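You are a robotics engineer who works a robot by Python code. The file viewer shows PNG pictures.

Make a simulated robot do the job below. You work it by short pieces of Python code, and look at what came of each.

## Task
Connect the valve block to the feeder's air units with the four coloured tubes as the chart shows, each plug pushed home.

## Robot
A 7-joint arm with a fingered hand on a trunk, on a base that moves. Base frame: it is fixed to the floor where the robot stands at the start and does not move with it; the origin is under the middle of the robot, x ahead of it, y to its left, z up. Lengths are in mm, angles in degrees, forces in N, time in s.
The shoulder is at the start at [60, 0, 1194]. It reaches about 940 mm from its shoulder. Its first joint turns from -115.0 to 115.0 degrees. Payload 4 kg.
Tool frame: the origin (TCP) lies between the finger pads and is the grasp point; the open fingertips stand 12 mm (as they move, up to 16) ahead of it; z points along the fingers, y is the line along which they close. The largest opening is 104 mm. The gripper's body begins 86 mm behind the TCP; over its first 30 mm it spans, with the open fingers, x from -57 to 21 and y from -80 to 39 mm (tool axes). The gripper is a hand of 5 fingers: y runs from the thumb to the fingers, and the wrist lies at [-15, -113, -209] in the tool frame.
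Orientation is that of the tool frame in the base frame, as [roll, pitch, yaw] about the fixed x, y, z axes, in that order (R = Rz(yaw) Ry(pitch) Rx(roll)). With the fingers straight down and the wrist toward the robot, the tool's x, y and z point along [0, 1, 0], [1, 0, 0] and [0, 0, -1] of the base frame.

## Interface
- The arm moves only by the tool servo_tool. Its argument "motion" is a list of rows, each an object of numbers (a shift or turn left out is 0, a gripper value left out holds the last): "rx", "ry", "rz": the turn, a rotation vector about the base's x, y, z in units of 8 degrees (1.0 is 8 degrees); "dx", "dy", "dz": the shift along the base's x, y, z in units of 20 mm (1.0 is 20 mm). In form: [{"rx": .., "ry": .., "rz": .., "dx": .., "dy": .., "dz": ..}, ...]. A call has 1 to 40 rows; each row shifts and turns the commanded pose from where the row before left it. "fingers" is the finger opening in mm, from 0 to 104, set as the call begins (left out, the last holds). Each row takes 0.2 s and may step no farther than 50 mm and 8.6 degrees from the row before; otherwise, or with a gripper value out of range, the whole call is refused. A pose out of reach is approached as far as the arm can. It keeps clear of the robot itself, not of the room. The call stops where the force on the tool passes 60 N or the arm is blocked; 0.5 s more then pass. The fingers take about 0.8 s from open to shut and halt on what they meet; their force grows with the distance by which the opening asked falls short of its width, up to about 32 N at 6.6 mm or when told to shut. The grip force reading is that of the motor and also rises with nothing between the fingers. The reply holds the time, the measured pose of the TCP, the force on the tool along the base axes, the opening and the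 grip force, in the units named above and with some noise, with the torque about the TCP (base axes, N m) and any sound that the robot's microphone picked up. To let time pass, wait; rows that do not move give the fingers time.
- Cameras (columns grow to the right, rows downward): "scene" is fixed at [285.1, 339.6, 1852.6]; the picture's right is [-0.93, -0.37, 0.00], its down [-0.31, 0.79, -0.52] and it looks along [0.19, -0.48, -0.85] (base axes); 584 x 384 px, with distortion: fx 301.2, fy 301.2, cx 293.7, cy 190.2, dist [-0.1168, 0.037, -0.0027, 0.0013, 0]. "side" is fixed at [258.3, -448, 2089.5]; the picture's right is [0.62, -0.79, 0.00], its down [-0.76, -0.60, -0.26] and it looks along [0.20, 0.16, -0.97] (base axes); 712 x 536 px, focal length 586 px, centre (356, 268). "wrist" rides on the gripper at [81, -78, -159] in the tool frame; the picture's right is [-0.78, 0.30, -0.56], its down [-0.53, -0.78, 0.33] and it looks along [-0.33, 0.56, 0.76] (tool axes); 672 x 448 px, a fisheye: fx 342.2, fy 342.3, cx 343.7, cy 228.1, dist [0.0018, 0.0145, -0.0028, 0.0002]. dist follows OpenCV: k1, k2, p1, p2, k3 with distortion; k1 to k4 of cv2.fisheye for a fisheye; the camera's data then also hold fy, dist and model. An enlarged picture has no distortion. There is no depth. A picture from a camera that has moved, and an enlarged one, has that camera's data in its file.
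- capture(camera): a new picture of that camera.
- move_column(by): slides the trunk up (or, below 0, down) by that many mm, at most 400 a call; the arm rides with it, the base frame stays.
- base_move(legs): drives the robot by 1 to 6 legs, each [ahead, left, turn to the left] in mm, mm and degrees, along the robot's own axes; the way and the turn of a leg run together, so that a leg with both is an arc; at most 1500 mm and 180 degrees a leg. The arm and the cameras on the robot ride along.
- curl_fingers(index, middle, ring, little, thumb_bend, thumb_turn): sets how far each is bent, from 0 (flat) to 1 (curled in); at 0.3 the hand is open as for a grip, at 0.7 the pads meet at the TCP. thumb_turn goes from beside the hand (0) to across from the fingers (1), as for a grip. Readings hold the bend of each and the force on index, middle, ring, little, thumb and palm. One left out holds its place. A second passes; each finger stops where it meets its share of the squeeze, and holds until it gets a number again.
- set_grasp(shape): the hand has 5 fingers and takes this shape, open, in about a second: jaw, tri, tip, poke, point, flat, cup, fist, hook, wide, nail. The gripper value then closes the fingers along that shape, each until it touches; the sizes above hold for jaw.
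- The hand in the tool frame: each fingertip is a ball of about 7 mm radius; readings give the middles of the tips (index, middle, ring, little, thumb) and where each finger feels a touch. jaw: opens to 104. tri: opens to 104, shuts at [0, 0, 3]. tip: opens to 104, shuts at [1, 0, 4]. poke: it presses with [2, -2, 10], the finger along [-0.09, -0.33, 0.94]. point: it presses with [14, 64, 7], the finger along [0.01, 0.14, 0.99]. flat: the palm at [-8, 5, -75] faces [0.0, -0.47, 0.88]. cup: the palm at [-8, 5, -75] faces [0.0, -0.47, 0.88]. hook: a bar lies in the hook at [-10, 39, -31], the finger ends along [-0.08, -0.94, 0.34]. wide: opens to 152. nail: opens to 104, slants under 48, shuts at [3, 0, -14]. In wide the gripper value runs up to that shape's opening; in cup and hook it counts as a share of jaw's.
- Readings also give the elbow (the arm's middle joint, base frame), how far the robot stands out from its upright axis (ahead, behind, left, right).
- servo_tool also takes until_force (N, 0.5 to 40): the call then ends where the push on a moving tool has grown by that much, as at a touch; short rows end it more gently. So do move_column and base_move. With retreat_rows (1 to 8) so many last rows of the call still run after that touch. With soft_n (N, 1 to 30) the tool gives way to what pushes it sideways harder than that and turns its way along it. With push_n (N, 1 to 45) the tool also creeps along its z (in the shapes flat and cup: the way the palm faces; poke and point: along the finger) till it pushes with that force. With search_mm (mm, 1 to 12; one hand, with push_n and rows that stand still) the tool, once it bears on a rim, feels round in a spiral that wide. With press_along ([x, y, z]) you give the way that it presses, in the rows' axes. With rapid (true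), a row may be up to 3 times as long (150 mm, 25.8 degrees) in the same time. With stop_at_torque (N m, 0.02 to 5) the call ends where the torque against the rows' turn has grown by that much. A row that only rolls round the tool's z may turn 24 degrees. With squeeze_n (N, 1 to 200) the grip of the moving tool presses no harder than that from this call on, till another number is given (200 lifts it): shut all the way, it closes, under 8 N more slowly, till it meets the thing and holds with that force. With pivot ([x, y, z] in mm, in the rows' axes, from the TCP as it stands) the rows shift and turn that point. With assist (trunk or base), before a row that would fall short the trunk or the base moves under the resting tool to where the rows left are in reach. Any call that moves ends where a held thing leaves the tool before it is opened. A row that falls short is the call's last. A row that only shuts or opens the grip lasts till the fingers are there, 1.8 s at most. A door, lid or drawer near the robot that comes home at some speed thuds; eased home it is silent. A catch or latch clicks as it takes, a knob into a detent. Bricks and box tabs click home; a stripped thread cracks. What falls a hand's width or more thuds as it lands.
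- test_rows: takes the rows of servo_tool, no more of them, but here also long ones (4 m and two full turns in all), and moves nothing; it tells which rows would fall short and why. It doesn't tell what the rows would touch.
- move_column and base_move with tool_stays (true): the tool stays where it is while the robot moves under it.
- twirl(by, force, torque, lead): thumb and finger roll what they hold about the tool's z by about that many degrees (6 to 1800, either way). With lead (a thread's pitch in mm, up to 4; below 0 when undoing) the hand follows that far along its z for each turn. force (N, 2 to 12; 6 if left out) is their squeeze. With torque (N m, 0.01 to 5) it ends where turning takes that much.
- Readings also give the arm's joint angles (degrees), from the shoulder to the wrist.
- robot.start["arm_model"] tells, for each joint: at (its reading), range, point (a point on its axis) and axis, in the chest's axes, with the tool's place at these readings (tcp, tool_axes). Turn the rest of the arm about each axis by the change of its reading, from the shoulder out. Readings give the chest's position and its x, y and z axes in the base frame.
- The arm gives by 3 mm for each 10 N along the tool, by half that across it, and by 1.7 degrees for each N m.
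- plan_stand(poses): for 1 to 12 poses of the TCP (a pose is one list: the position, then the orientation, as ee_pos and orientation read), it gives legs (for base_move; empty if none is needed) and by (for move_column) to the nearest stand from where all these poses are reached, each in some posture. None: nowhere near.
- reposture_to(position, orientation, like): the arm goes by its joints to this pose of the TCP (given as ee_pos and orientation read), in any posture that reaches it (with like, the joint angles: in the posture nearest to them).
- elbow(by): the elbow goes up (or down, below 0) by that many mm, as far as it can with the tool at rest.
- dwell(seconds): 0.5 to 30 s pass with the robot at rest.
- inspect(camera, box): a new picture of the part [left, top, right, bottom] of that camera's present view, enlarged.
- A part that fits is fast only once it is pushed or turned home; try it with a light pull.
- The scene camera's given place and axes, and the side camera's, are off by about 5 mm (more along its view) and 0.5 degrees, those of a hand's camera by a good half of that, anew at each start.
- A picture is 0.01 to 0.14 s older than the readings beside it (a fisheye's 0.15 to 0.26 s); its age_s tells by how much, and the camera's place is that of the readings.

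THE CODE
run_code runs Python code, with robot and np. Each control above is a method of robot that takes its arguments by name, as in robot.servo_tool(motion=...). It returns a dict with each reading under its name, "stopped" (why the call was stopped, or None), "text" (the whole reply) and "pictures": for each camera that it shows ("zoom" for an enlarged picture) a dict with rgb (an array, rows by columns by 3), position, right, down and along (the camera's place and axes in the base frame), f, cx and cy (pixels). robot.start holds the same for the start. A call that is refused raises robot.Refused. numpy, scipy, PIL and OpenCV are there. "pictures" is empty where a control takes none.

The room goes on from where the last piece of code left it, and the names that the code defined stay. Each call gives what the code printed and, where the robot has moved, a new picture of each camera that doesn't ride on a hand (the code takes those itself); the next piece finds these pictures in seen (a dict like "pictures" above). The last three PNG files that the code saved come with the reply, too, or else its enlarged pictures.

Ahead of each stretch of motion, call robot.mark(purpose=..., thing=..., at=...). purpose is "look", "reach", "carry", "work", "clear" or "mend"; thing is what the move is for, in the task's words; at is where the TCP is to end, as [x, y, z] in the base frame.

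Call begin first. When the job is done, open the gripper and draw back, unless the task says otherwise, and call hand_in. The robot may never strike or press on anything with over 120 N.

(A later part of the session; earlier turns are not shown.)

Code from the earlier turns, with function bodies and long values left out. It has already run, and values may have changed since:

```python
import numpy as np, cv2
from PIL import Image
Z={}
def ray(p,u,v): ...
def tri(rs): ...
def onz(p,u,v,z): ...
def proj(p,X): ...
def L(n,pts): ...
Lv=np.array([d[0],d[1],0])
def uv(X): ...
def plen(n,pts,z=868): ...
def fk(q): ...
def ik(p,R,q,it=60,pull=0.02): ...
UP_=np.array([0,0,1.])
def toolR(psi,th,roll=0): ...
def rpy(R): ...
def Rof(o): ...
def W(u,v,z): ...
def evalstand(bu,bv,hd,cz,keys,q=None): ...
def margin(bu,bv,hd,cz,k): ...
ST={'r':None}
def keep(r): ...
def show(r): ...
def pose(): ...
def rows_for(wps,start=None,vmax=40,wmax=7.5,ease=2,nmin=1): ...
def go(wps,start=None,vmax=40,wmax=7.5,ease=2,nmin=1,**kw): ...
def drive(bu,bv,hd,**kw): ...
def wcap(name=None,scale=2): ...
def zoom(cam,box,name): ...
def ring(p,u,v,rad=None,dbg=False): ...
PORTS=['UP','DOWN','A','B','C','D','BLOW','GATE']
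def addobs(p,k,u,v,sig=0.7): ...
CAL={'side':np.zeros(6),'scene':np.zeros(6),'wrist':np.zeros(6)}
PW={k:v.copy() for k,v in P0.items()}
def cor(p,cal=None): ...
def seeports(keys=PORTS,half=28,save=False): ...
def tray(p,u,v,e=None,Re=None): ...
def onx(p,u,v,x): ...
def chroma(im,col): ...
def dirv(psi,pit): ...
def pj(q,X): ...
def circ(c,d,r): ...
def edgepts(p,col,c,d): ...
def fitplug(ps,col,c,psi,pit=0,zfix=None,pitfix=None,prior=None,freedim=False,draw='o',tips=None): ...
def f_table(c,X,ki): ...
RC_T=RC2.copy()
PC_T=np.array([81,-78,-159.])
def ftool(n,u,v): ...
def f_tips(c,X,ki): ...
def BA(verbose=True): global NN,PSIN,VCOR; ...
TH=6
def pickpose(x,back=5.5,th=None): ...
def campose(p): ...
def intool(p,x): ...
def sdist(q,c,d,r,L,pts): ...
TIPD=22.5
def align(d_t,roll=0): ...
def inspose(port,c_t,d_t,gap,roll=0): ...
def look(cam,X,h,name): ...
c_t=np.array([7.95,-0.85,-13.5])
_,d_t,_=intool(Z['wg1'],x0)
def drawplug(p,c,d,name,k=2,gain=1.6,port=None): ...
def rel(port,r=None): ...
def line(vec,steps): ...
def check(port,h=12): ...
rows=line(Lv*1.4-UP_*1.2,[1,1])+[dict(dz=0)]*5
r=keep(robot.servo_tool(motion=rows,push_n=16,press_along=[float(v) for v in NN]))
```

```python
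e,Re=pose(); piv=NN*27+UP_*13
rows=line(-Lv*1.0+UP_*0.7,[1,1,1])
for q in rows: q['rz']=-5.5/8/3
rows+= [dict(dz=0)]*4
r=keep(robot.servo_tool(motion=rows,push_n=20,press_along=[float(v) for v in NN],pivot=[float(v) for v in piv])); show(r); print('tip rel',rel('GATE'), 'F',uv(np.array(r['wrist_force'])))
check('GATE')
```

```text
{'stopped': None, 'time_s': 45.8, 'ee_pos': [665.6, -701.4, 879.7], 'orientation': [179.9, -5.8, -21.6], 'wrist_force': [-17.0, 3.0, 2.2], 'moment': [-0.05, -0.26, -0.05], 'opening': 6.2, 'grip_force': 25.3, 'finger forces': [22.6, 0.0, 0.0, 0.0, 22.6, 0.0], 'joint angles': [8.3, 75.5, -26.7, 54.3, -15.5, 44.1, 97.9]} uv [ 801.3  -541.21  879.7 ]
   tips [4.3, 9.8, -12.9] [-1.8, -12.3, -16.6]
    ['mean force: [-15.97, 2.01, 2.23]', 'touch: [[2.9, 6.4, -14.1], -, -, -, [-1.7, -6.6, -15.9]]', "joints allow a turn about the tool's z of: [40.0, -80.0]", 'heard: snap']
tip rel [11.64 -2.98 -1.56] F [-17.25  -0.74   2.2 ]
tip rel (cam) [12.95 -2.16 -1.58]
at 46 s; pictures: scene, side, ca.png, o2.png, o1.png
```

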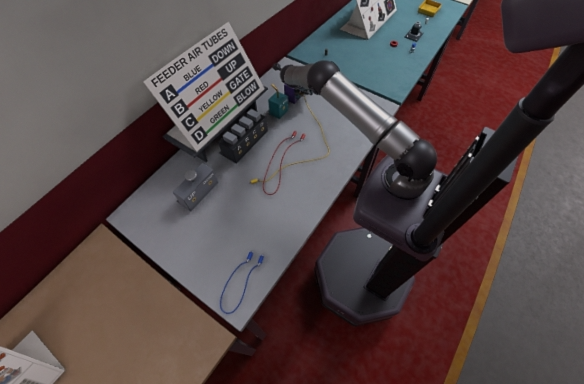

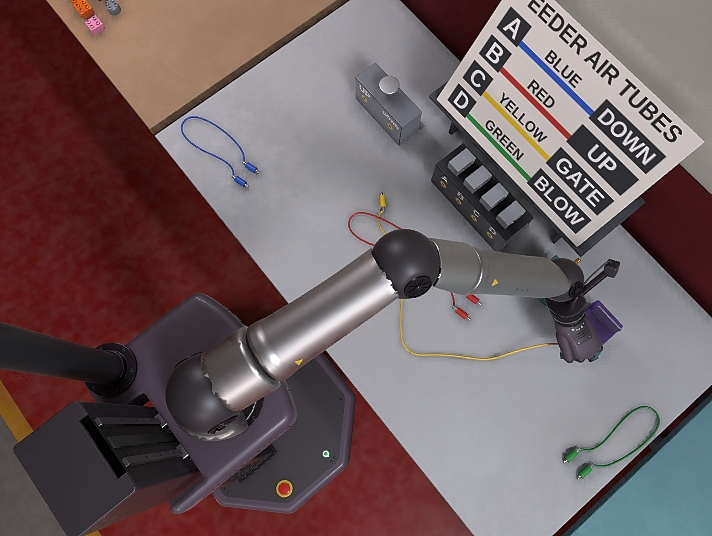

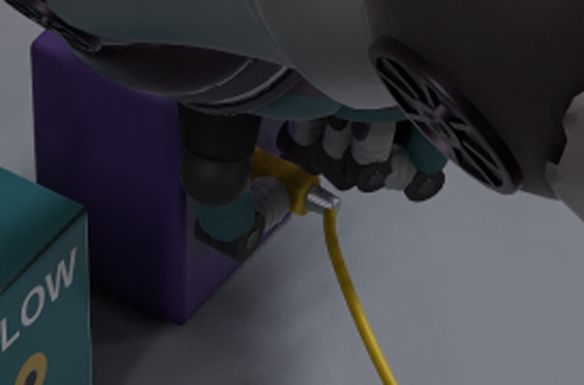

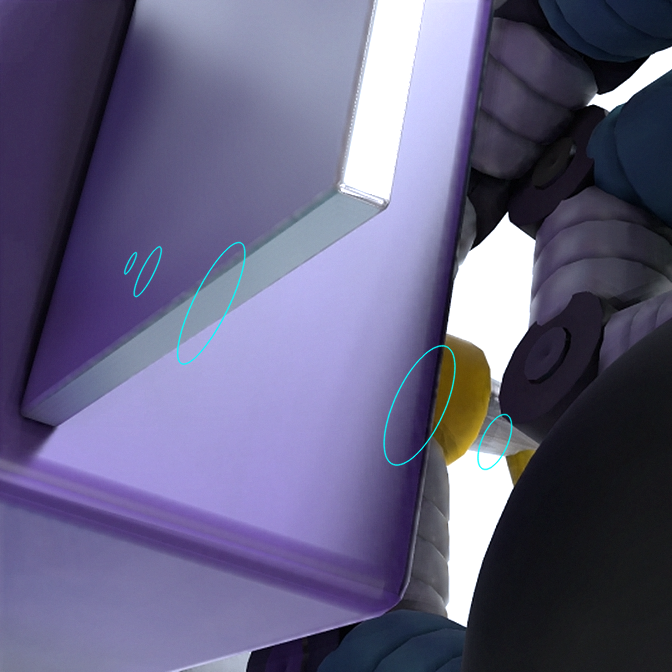

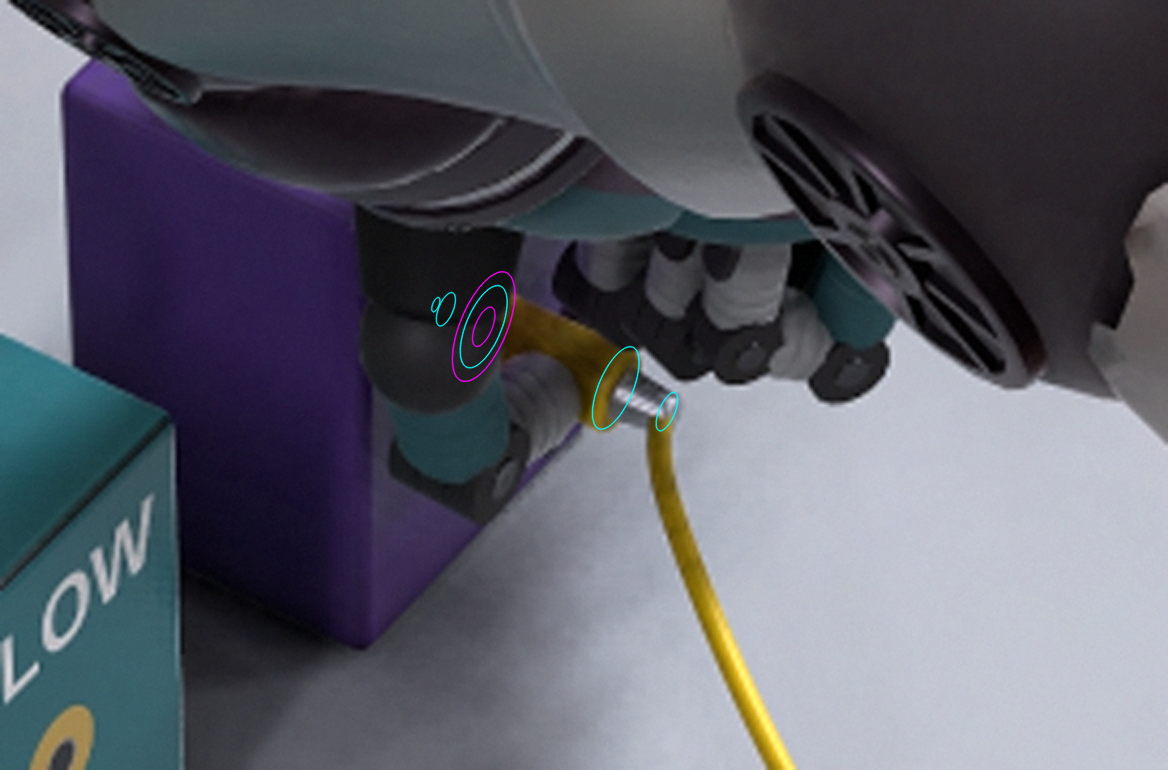

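```python
def F(r=None):
    r=r or ST['r']; m=r.get('mean force',r['wrist_force']); return uv(np.array(m))
r=keep(robot.servo_tool(motion=line(-NN*5.5,[1,1])+[dict(dz=0)]*2)); show(r); print('F',F(),'tip rel',rel('GATE'))
```

```text
{'stopped': None, 'time_s': 46.7, 'ee_pos': [664.0, -701.5, 880.5], 'orientation': [-179.9, -5.9, -21.5], 'wrist_force': [-10.0, 0.2, 0.7], 'moment': [-0.01, -0.12, -0.01], 'opening': 6.2, 'grip_force': 24.3, 'finger forces': [23.6, 0.0, 0.0, 0.1, 22.3, 0.0], 'joint angles': [8.2, 75.1, -26.8, 55.2, -15.5, 43.4, 97.8]} uv [ 799.76 -541.65  880.5 ]
   tips [4.3, 9.8, -12.9] [-1.1, -11.5, -15.0]
    ['mean force: [-10.87, 0.77, 0.45]', 'touch: [[2.5, 6.0, -14.2], -, -, -, [0.3, -7.3, -16.7]]', "joints allow a turn about the tool's z of: [40.0, -80.0]"]
F [-10.78  -1.59   0.45] tip rel [10.07 -3.41 -0.7 ]
at 47 s; pictures: scene, side
```

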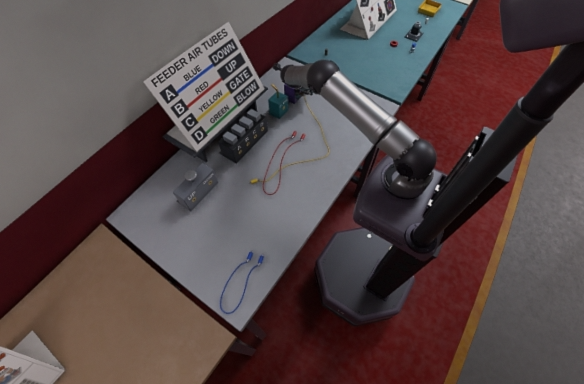

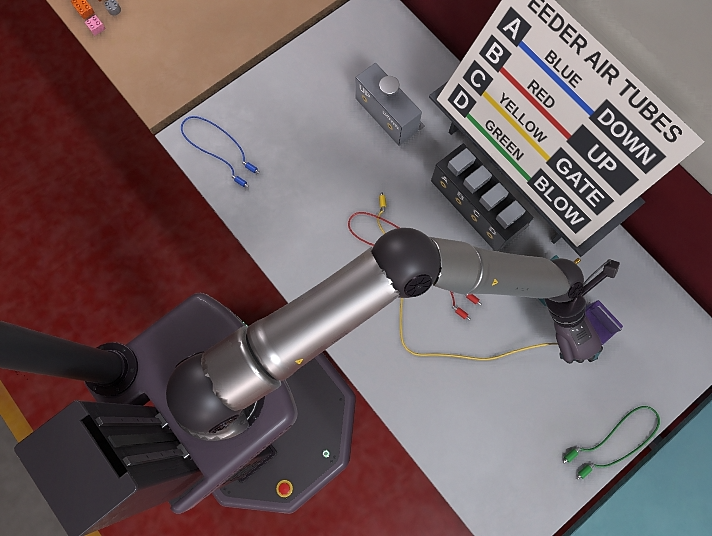

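```python
rows=line(-NN*10-Lv*0.6,[1,1,1])
for q in rows: q['rz']=4.5/8/3
r=keep(robot.servo_tool(motion=rows+[dict(dz=0)]*2)); show(r); print('F',F(),'tip rel',rel('GATE'))
check('GATE')
```

```text
{'stopped': None, 'time_s': 48.0, 'ee_pos': [663.6, -698.4, 880.4], 'orientation': [179.9, -6.2, -16.8], 'wrist_force': [4.4, -5.0, 0.0], 'moment': [0.04, 0.09, -0.07], 'opening': 6.1, 'grip_force': 24.7, 'finger forces': [25.3, 0.0, 0.0, 0.0, 22.2, 0.0], 'joint angles': [7.7, 72.9, -26.7, 60.3, -16.9, 37.4, 95.3]} uv [ 798.7  -538.71  880.4 ]
   tips [4.3, 9.8, -12.9] [2.8, -11.9, -15.7]
    ['mean force: [2.91, -3.66, -0.17]', 'touch: [[4.1, 6.1, -14.4], -, -, -, [1.9, -7.2, -15.0]]', "joints allow a turn about the tool's z of: [50.0, -70.0]"]
F [ 3.63 -2.95 -0.17] tip rel [ 9.06  1.96 -0.66]
tip rel (cam) [ 9.4   3.06 -0.66]
at 48 s; pictures: scene, side, ca.png, o2.png, o1.png
```

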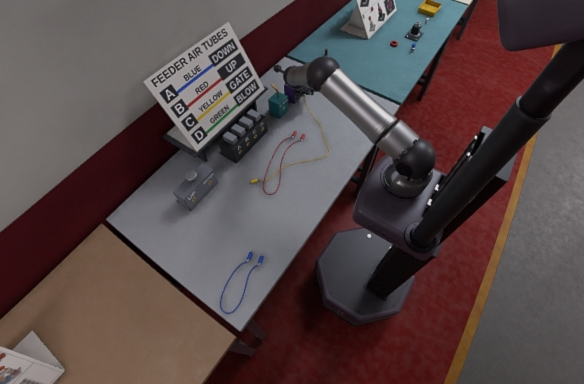

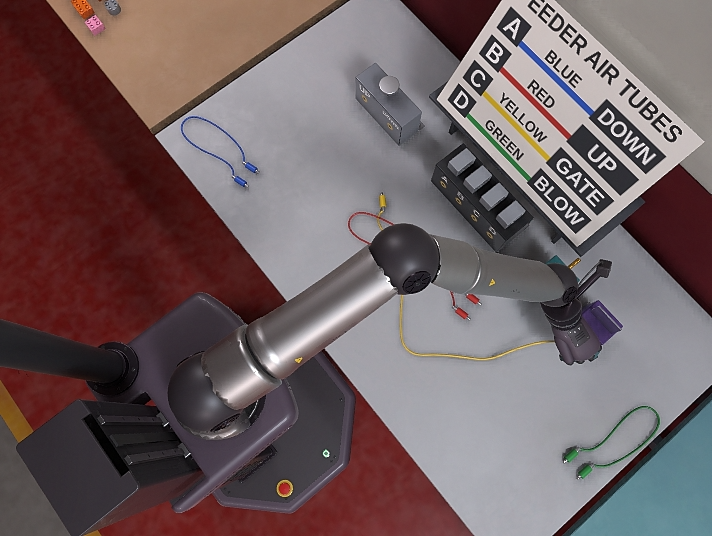

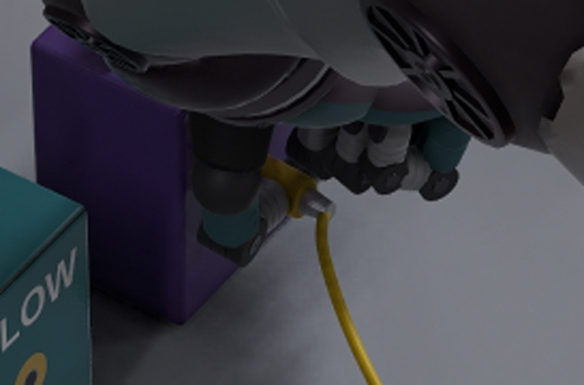

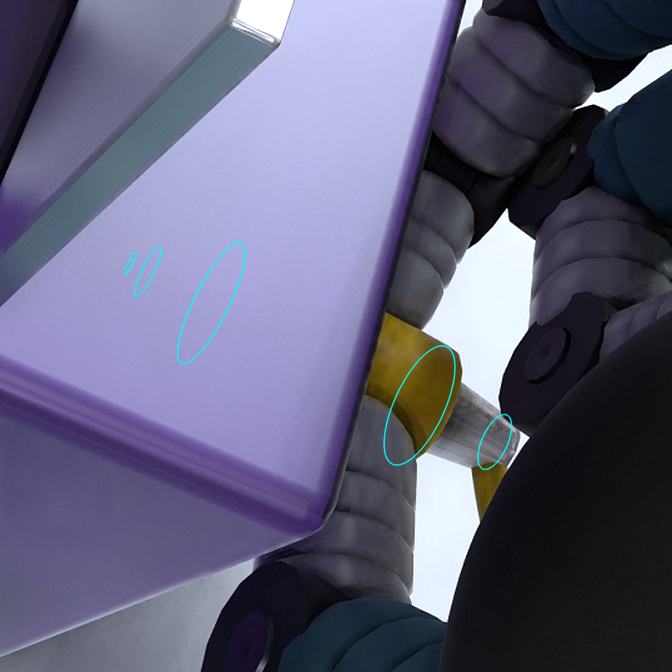

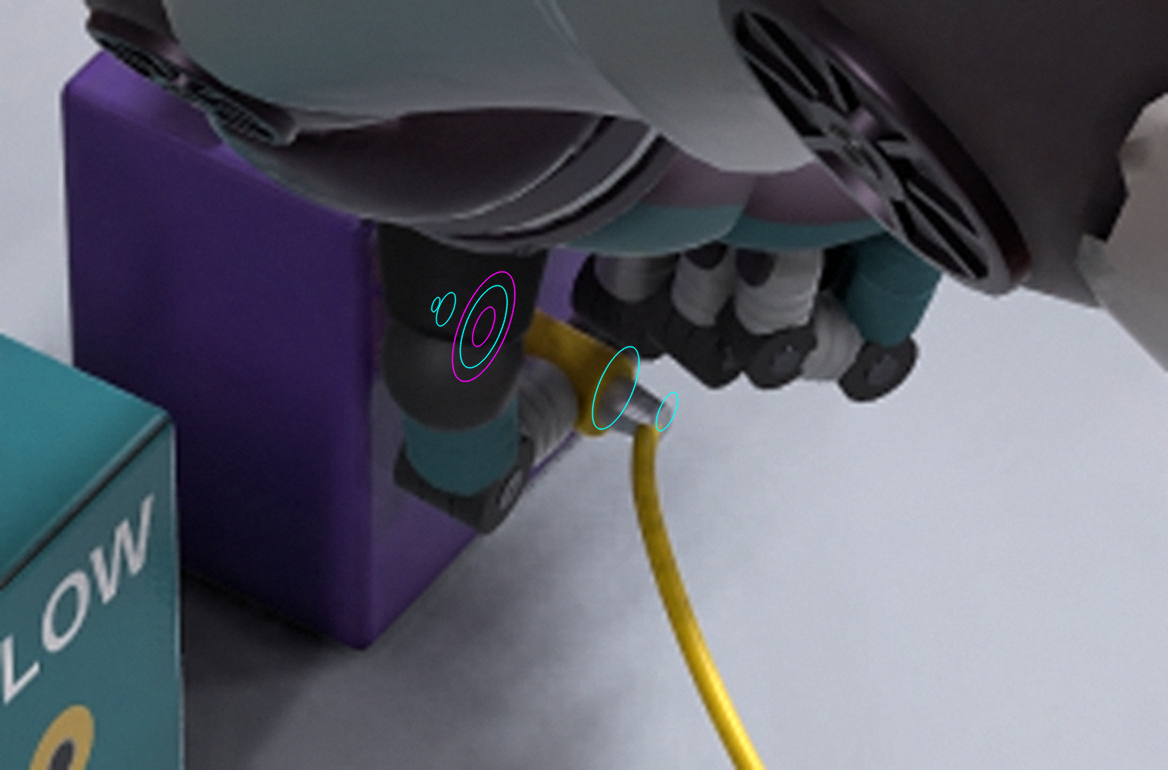

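```python
def release(port,up=42,back=14):
    e,Re=pose(); robot.mark(purpose='clear',thing='plug seated in '+port,at=[float(v) for v in e+UP_*up-NN*back])
    rows=[dict(dz=0)]*2+rows_for([(e+UP_*18-NN*2,Re),(e+UP_*up-NN*back,Re)],vmax=16,ease=1)
    r=keep(robot.servo_tool(motion=rows,fingers=26)); show(r); return r
r=release('GATE')
pa=look('scene',PW['GATE']-NN*20,12,'ca'); drawplug(pa,PW['GATE']-NN*13,NN,'o1',port=PW['GATE'])
X0=W(702,-52,858); pb=look('side',X0,20,'sa'); pc=look('scene',X0,11,'cb')
for ps in ([pb],[pc],[pb,pc]):
    x=fitplug(ps,'y',X0,43,zfix=858,pitfix=(0,.1),draw='o2'); print(uv(x[:3]),x[3:])
XP=x
```

```text
{'stopped': None, 'time_s': 51.2, 'ee_pos': [646.4, -693.7, 923.5], 'orientation': [179.8, -6.1, -16.6], 'wrist_force': [0.2, -0.4, 0.2], 'moment': [0.0, -0.01, 0.04], 'opening': 26.5, 'grip_force': 0.0, 'finger forces': [0.1, 0.1, 0.0, 0.1, 0.0, 0.0], 'joint angles': [6.7, 66.0, -27.4, 67.0, -17.2, 37.0, 93.1]} uv [ 780.89 -537.83  923.5 ]
   tips [1.8, 21.7, -13.2] [1.7, -20.7, -14.8]
    ["joints allow a turn about the tool's z of: [60.0, -70.0]"]
[703.02 -51.09 858.  ] [43.56 -0.    6.85 25.78]
[702.57 -50.46 858.  ] [43.46 -0.    6.86 25.79]
[703.07 -50.98 857.85] [43.59 -0.    6.85 25.77]
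at 51 s; pictures: scene, side, sa.png, cb.png, o2.png
```

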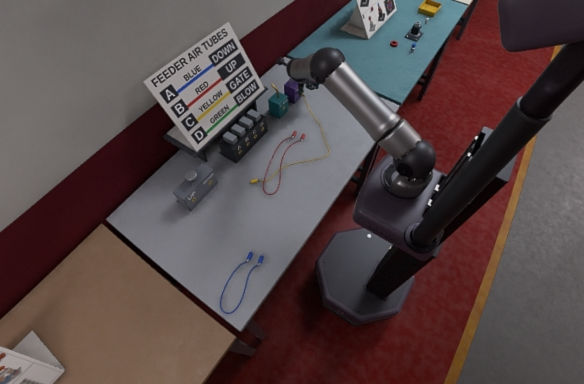

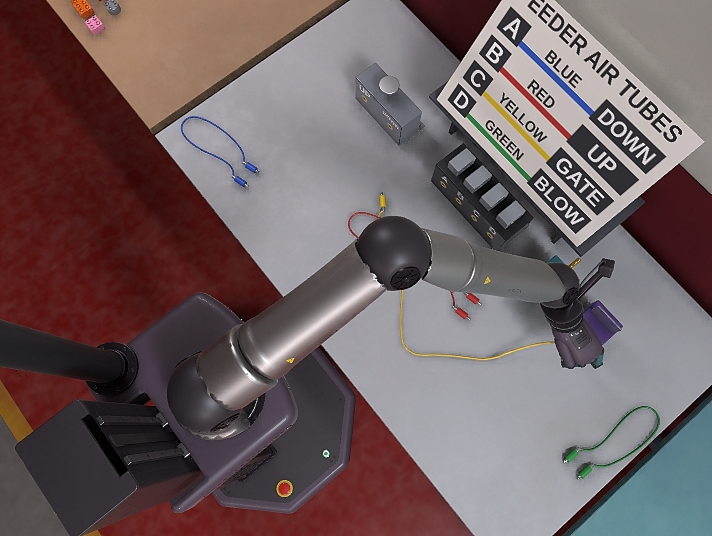

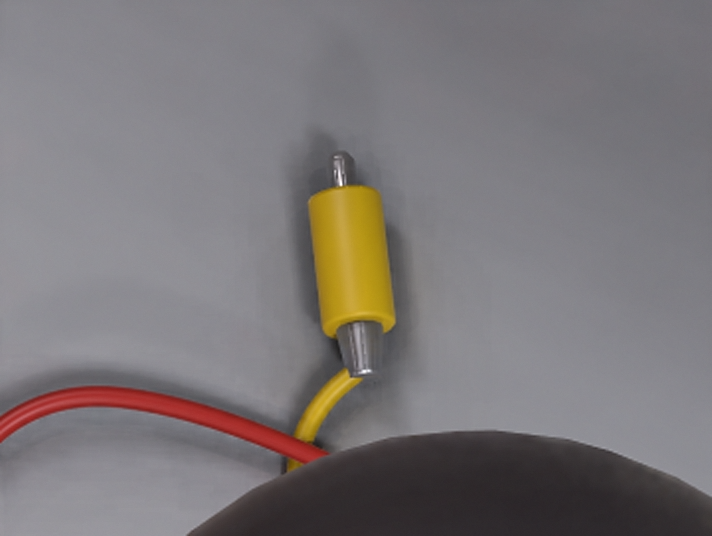

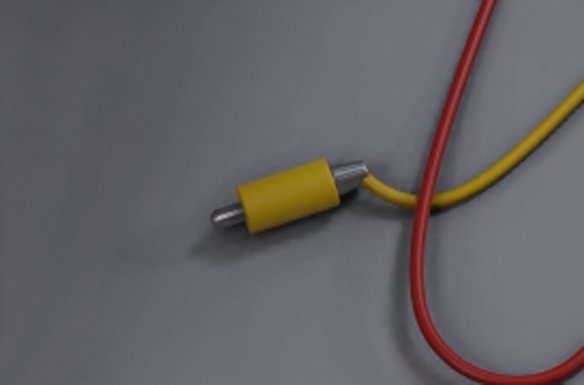

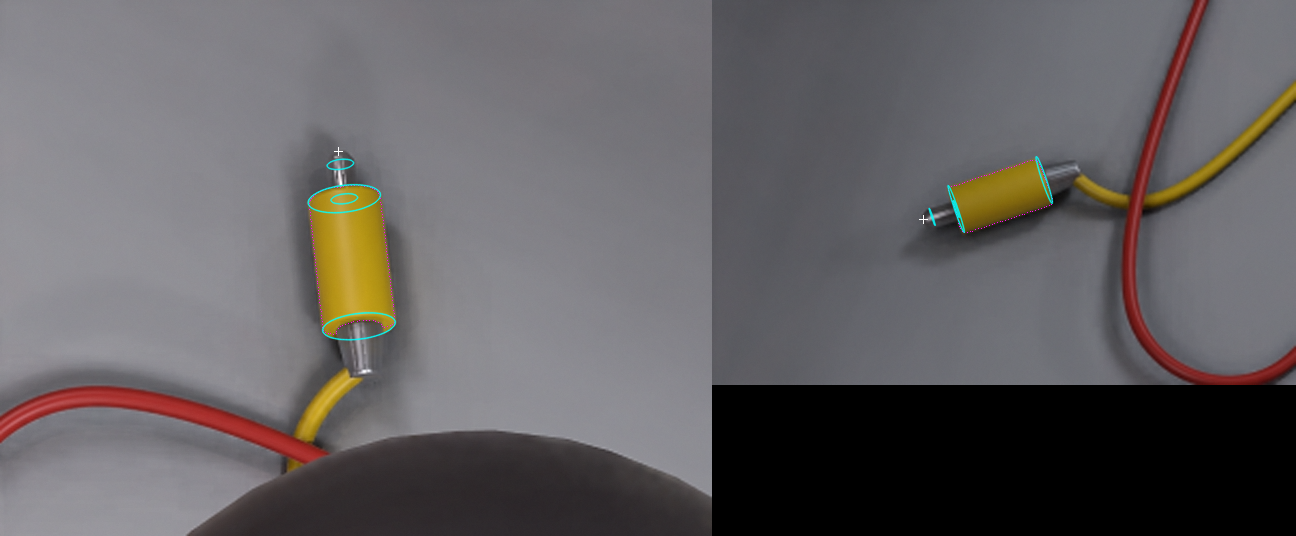

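```python
NP=np.array([2.6,-0.5,-14.5])
def hover(XP,col,via,thing,h=20,back=5.5,vmax=36,purpose='reach',**kw):
    tcp,Rp=pickpose(XP,back); robot.mark(purpose=purpose,thing=thing,at=[float(v) for v in tcp])
    rows=rows_for(via+[(tcp+UP_*h,Rp)],vmax=vmax,ease=3); t=robot.test_rows(motion=rows)['text']
    if not t.startswith('every row'): print(t); return None
    r=keep(robot.servo_tool(motion=rows,**kw)); show(r)
    p=zoom('wrist',[280,235,400,355],'wp'); x=fitplug([p],col,XP[:3],XP[3],zfix=858,pitfix=(0,.1),draw='o1'); print('plug',uv(x[:3]),x[3:],intool(p,x)); return x
XP2=hover(XP,'y',[(W(740,-440,935),toolR(-8,TH)),(W(700,-130,915),toolR(35,TH))],'yellow tube, second plug')
w=seeports(); Image.fromarray(w['rgb']).resize((1344,896),Image.LANCZOS).save('w.png')
pa=look('scene',PW['GATE']-NN*20,12,'ca'); drawplug(pa,PW['GATE']-NN*13,NN,'o2',port=PW['GATE'])
```

```text
{'stopped': None, 'time_s': 55.5, 'ee_pos': [670.4, -207.2, 865.3], 'orientation': [179.9, -5.8, 43.6], 'wrist_force': [-0.3, 0.4, 0.1], 'moment': [-0.01, -0.01, 0.01], 'opening': 26.5, 'grip_force': 0.1, 'finger forces': [0.0, 0.1, 0.0, 0.1, 0.0, 0.0], 'joint angles': [-56.3, 63.6, -37.7, 103.8, -24.8, 2.6, 102.4]} uv [699.32 -57.62 865.3 ]
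   tips [1.8, 21.7, -13.2] [1.7, -20.7, -14.8]
    ["joints allow a turn about the tool's z of: [150.0, -260.0]"]
plug [703.62 -49.64 857.92] [43.51 -0.02  6.78 25.69] (array([ 7.07, -1.43,  6.46]), array([0.99, 0.  , 0.1 ]), (np.float64(0.1), np.float64(5.9)))
ports seen (residual mm): [('DOWN', np.float64(-0.8), np.float64(-0.4)), ('A', np.float64(-1.1), np.float64(-0.3)), ('B', np.float64(-1.1), np.float64(-0.3)), ('C', np.float64(-1.2), np.float64(-0.4)), ('D', np.float64(-1.3), np.float64(-0.4)), ('BLOW', np.float64(-1.6), np.float64(-0.5)), ('GATE', None)]
at 55 s; pictures: scene, side, w.png, ca.png, o2.png
```

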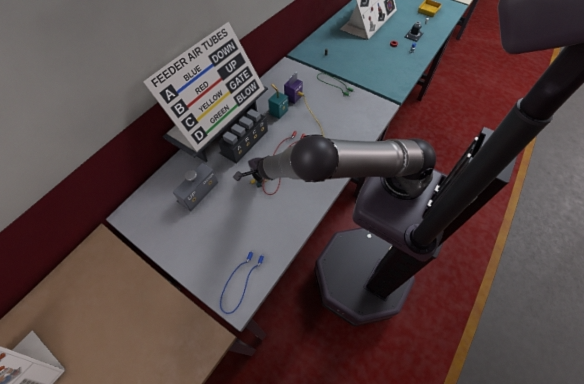

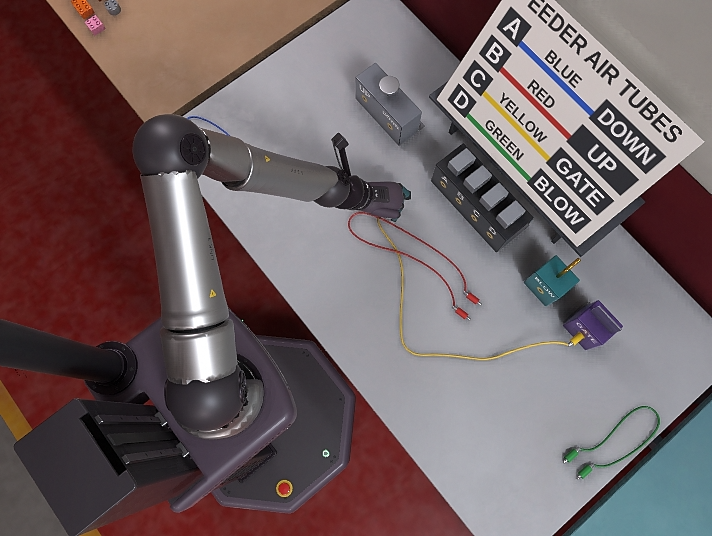

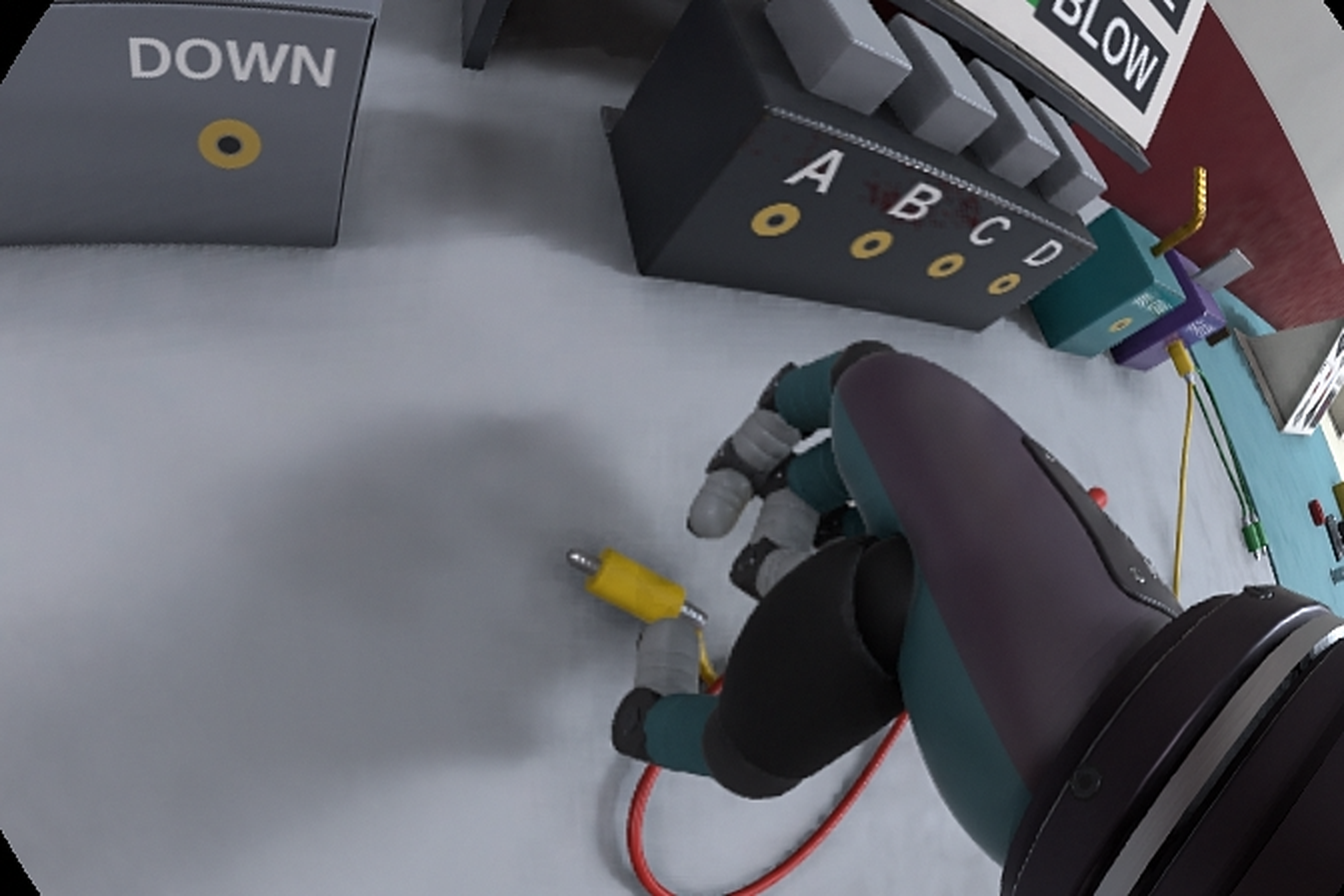

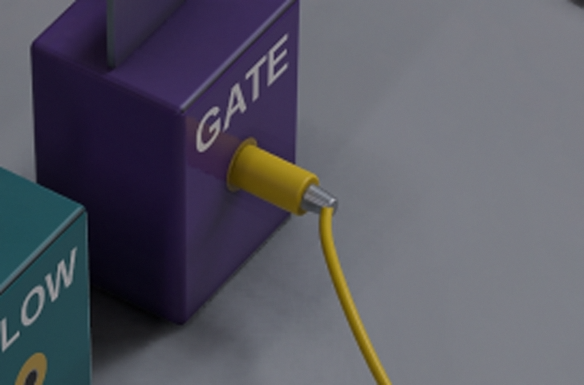

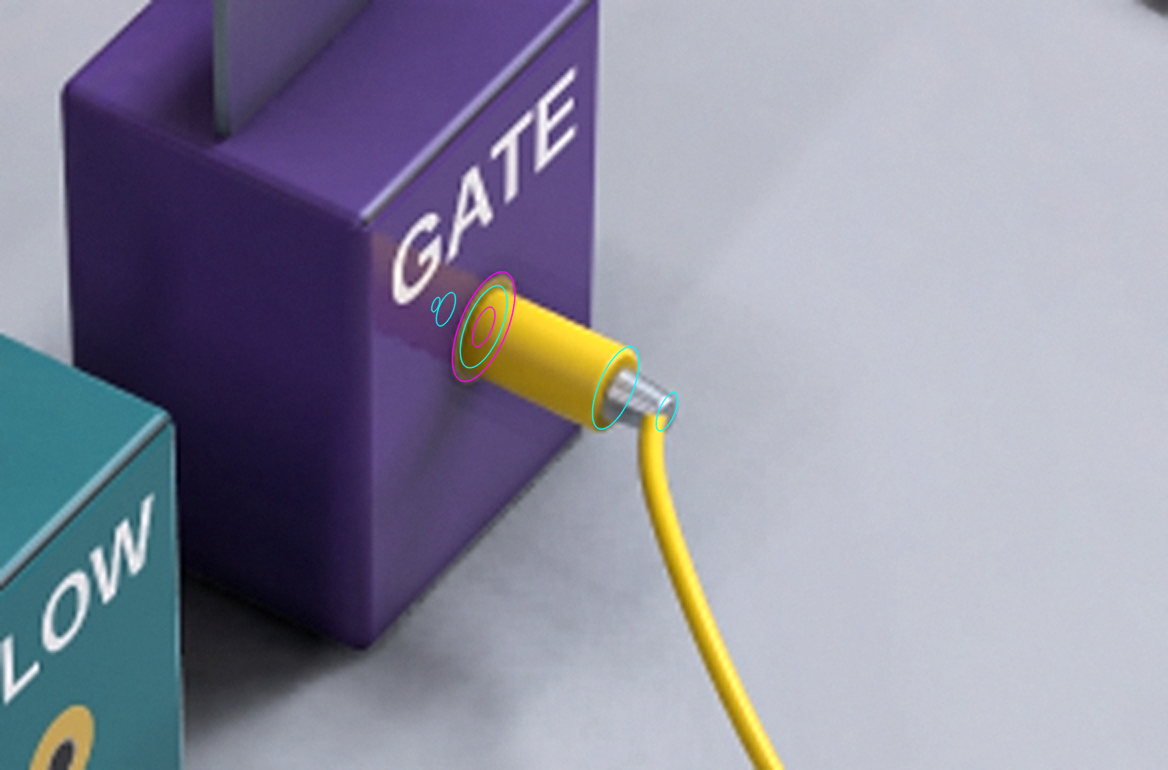

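```python
ec,Rc=campose(Z['wp']); tcp,Rp=pickpose(XP2)
q=cor(w)
for a in [(650,772),(718,684),(636,840)]: print(Rp.T@(onz(q,a[0]/2,a[1]/2,853)-tcp))
def grab(XP2,col,back=5.5,side=0):
    global c_t,d_t
    ec,Rc=campose(Z['wp']); tcp,Rp=pickpose(XP2,back); tcp=tcp+Rp[:,1]*side
    r=go([(tcp+UP_*8,Rp),(tcp-UP_*5,Rp)],start=(ec,Rc),vmax=4,ease=0,until_force=2.5); z1=r['ee_pos'][2]
    if r['stopped'] is None or z1>846.8: print('touch not at the table'); zoom('wrist',[295,225,405,335],'wg'); return False
    return shut(XP2,col)
def shut(XP2,col):
    global c_t,d_t
    r=keep(robot.servo_tool(motion=[dict(dz=0)],fingers=0,squeeze_n=5,push_n=3)); show(r)
    p=zoom('wrist',[295,225,405,335],'wg'); ec,Rc=campose(p)
    x=fitplug([p],col,ec+Rc@np.array([8,-0.8,-13.5]),XP2[3],pitfix=(0,0.1),prior=(ec+Rc@np.array([3,-0.8,-13.9]),1.0),draw='o1')
    c_t,d_t,a=intool(p,x); print('in hand',c_t,a,uv(x[:3]))
    # put the plug at the known depth along the camera's ray
    o=PC_T+RC_T@CAL['wrist'][:3]; zt=-13.5+(c_t[0]-8)*np.tan(np.radians(TH)); c_t=o+(c_t-o)*(zt-o[2])/(c_t[2]-o[2]); print('used',c_t)
    return True
```

```text
[-17.1  -46.64 -10.74]
[-28.92 -13.71 -11.98]
[-19.87 -66.4  -11.03]
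at 55 s; pictures: none, as the robot has not moved
```

```python
ok=grab(XP2,'y')
```

```text
{'stopped': "stopped in row 7: the force on the tool changed by as much as was asked; the commanded pose now lies on the row's line, as far along as the tool got", 'time_s': 57.6, 'ee_pos': [670.4, -205.4, 843.3], 'orientation': [-180.0, -5.8, 43.6], 'wrist_force': [0.3, -0.4, -0.2], 'moment': [0.07, 0.05, 0.0], 'opening': 26.5, 'grip_force': 0.0, 'finger forces': [0.1, 0.0, 0.0, 0.0, 0.5, 0.1], 'joint angles': [-56.5, 67.3, -37.7, 102.1, -23.1, 1.4, 103.2]} uv [698.93 -55.86 843.3 ]
   tips [2.0, 20.4, -13.9] [1.7, -20.7, -14.8]
    ['touch: [-, -, -, -, [-2.3, -23.9, -7.1]]', "joints allow a turn about the tool's z of: [150.0, -240.0]", "stopped in row 7: the force on the tool changed by as much as was asked; the commanded pose now lies on the row's line, as far along as the tool got"]
{'stopped': None, 'time_s': 59.6, 'ee_pos': [670.3, -206.8, 842.6], 'orientation': [179.9, -6.0, 43.5], 'wrist_force': [-0.2, -0.7, 2.3], 'moment': [0.02, -0.05, -0.01], 'opening': 9.0, 'grip_force': 5.0, 'finger forces': [6.8, 0.0, 0.0, 0.0, 6.0, 0.0], 'joint angles': [-56.8, 67.5, -37.9, 102.2, -22.9, 1.3, 103.3]} uv [699.14 -57.25 842.6 ]
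   tips [4.3, 10.6, -14.5] [3.7, -13.5, -15.5]
    ['touch: [[4.3, 7.3, -11.9], -, -, -, [2.4, -7.4, -14.1]]', "joints allow a turn about the tool's z of: [150.0, -240.0]"]
in hand [  6.57  -0.91 -13.72] (np.float64(-2.3), np.float64(5.9)) [701.64 -50.2  856.96]
used [  6.54  -0.88 -13.65]
at 60 s; pictures: scene, side, wg.png, o1.png
```

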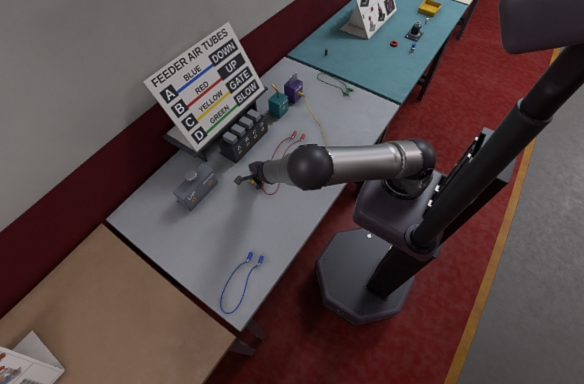

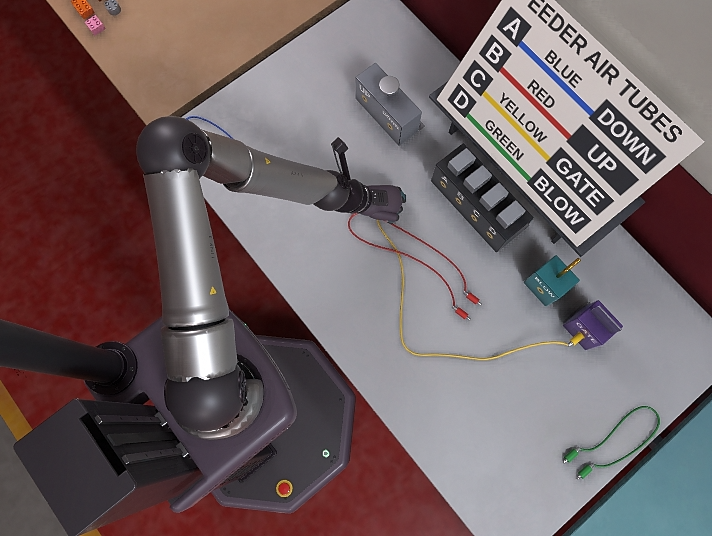

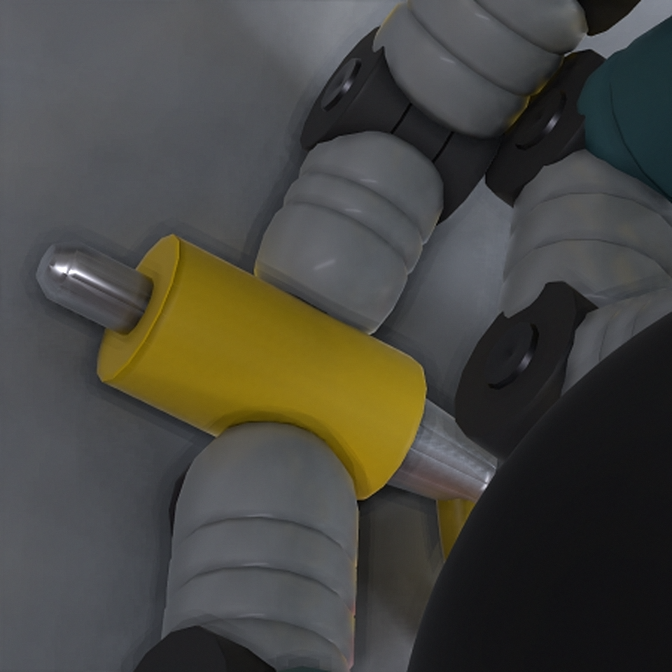

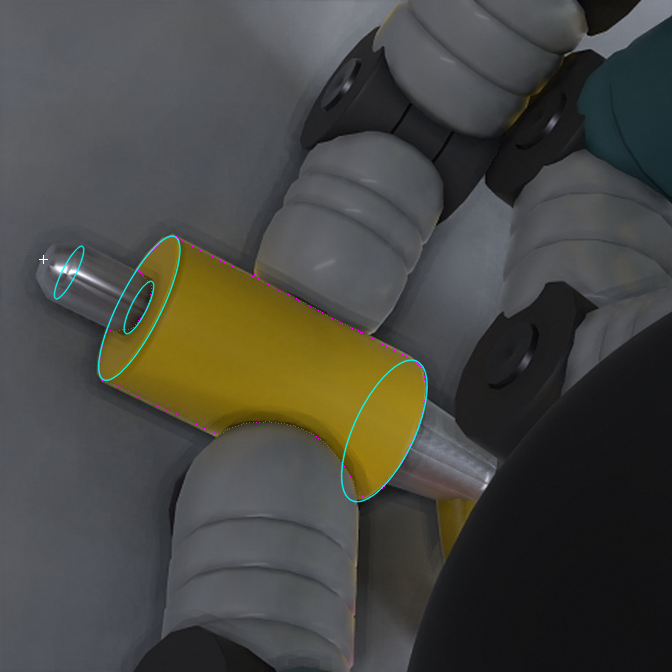

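```python
s=BA(False); print({k:uv(PW[k]).round(1).tolist() for k in PORTS},PSIN,CAL['wrist'])
def carry(port,via,thing,gap=12,roll=0,vmax=22,h=12,**kw):
    ec,Rc=campose(Z['wg']); e=(ec+pose()[0])/2
    tp,Rt=inspose(PW[port],c_t,d_t,gap,roll)
    robot.mark(purpose='carry',thing=thing,at=[float(v) for v in inspose(PW[port],c_t,d_t,-9.5,roll)[0]])
    rows=rows_for([(e+UP_*16,Rc)]+via+[(tp,Rt)],start=(e,Rc),vmax=vmax,ease=3); t=robot.test_rows(motion=rows)['text']
    if not t.startswith('every row'): print(t); return None
    r=keep(robot.servo_tool(motion=rows,**kw)); show(r); precheck(port,tp,h); return r
def precheck(port,tp=None,h=12):
    global EST
    p=zoom('wrist',[295,225,405,335],'wp'); ec,Rc=campose(p); es=[ec,pose()[0]]+([tp] if tp is not None else []); e=np.mean(es,0); EST=(e,Rc)
    for x in es+[e]: print('  tip rel',uv(x+Rc@(c_t+d_t*TIPD)-PW[port]))
    dw=Rc@d_t; print('  heading err',np.degrees(np.arctan2(dw[1],dw[0]))-PSIN,'pitch',np.degrees(np.arcsin(dw[2])))
    pa=look('scene',PW[port]-NN*20,h,'ca'); drawplug(p,ec+Rc@c_t,dw,'o2',k=1); drawplug(pa,e+Rc@c_t,dw,'o1',port=PW[port])
r=carry('C',[(W(745,-115,878),toolR(18,TH))],'yellow tube, second plug to C')
```

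```text
{'UP': [821.8, 157.1, 895.4], 'DOWN': [821.4, 66.8, 895.4], 'A': [820.5, -114.0, 895.4], 'B': [820.2, -164.2, 895.4], 'C': [820.0, -214.3, 895.4], 'D': [819.8, -264.5, 895.4], 'BLOW': [819.0, -420.1, 895.4], 'GATE': [818.4, -540.5, 895.4]} -12.7487066166559 [ 2.31 -1.61 -0.81  0.43 -0.05 -0.09]
{'stopped': None, 'time_s': 62.9, 'ee_pos': [714.8, -377.1, 880.8], 'orientation': [179.9, -6.2, -15.0], 'wrist_force': [-0.5, -1.2, -0.1], 'moment': [-0.04, 0.0, 0.0], 'opening': 9.0, 'grip_force': 5.2, 'finger forces': [4.9, 0.1, 0.1, 0.0, 5.0, 0.0], 'joint angles': [-32.5, 69.8, -35.4, 74.8, -5.2, 47.3, 114.7]} uv [ 779.34 -213.93  880.8 ]
   tips [3.0, 10.0, -14.5] [4.2, -14.1, -15.1]
    ['touch: [[4.1, 5.8, -13.0], -, -, -, [3.6, -7.5, -14.5]]', "joints allow a turn about the tool's z of: [90.0, -360.0]"]
  tip rel [-12.79   0.97   0.97]
  tip rel [-13.13   0.97  -0.18]
  tip rel [-12.09   0.09   0.18]
  tip rel [-12.67   0.68   0.32]
  heading err 0.0847514291880298 pitch 0.3673796321782823
at 63 s; pictures: scene, side, ca.png, o2.png, o1.png
```

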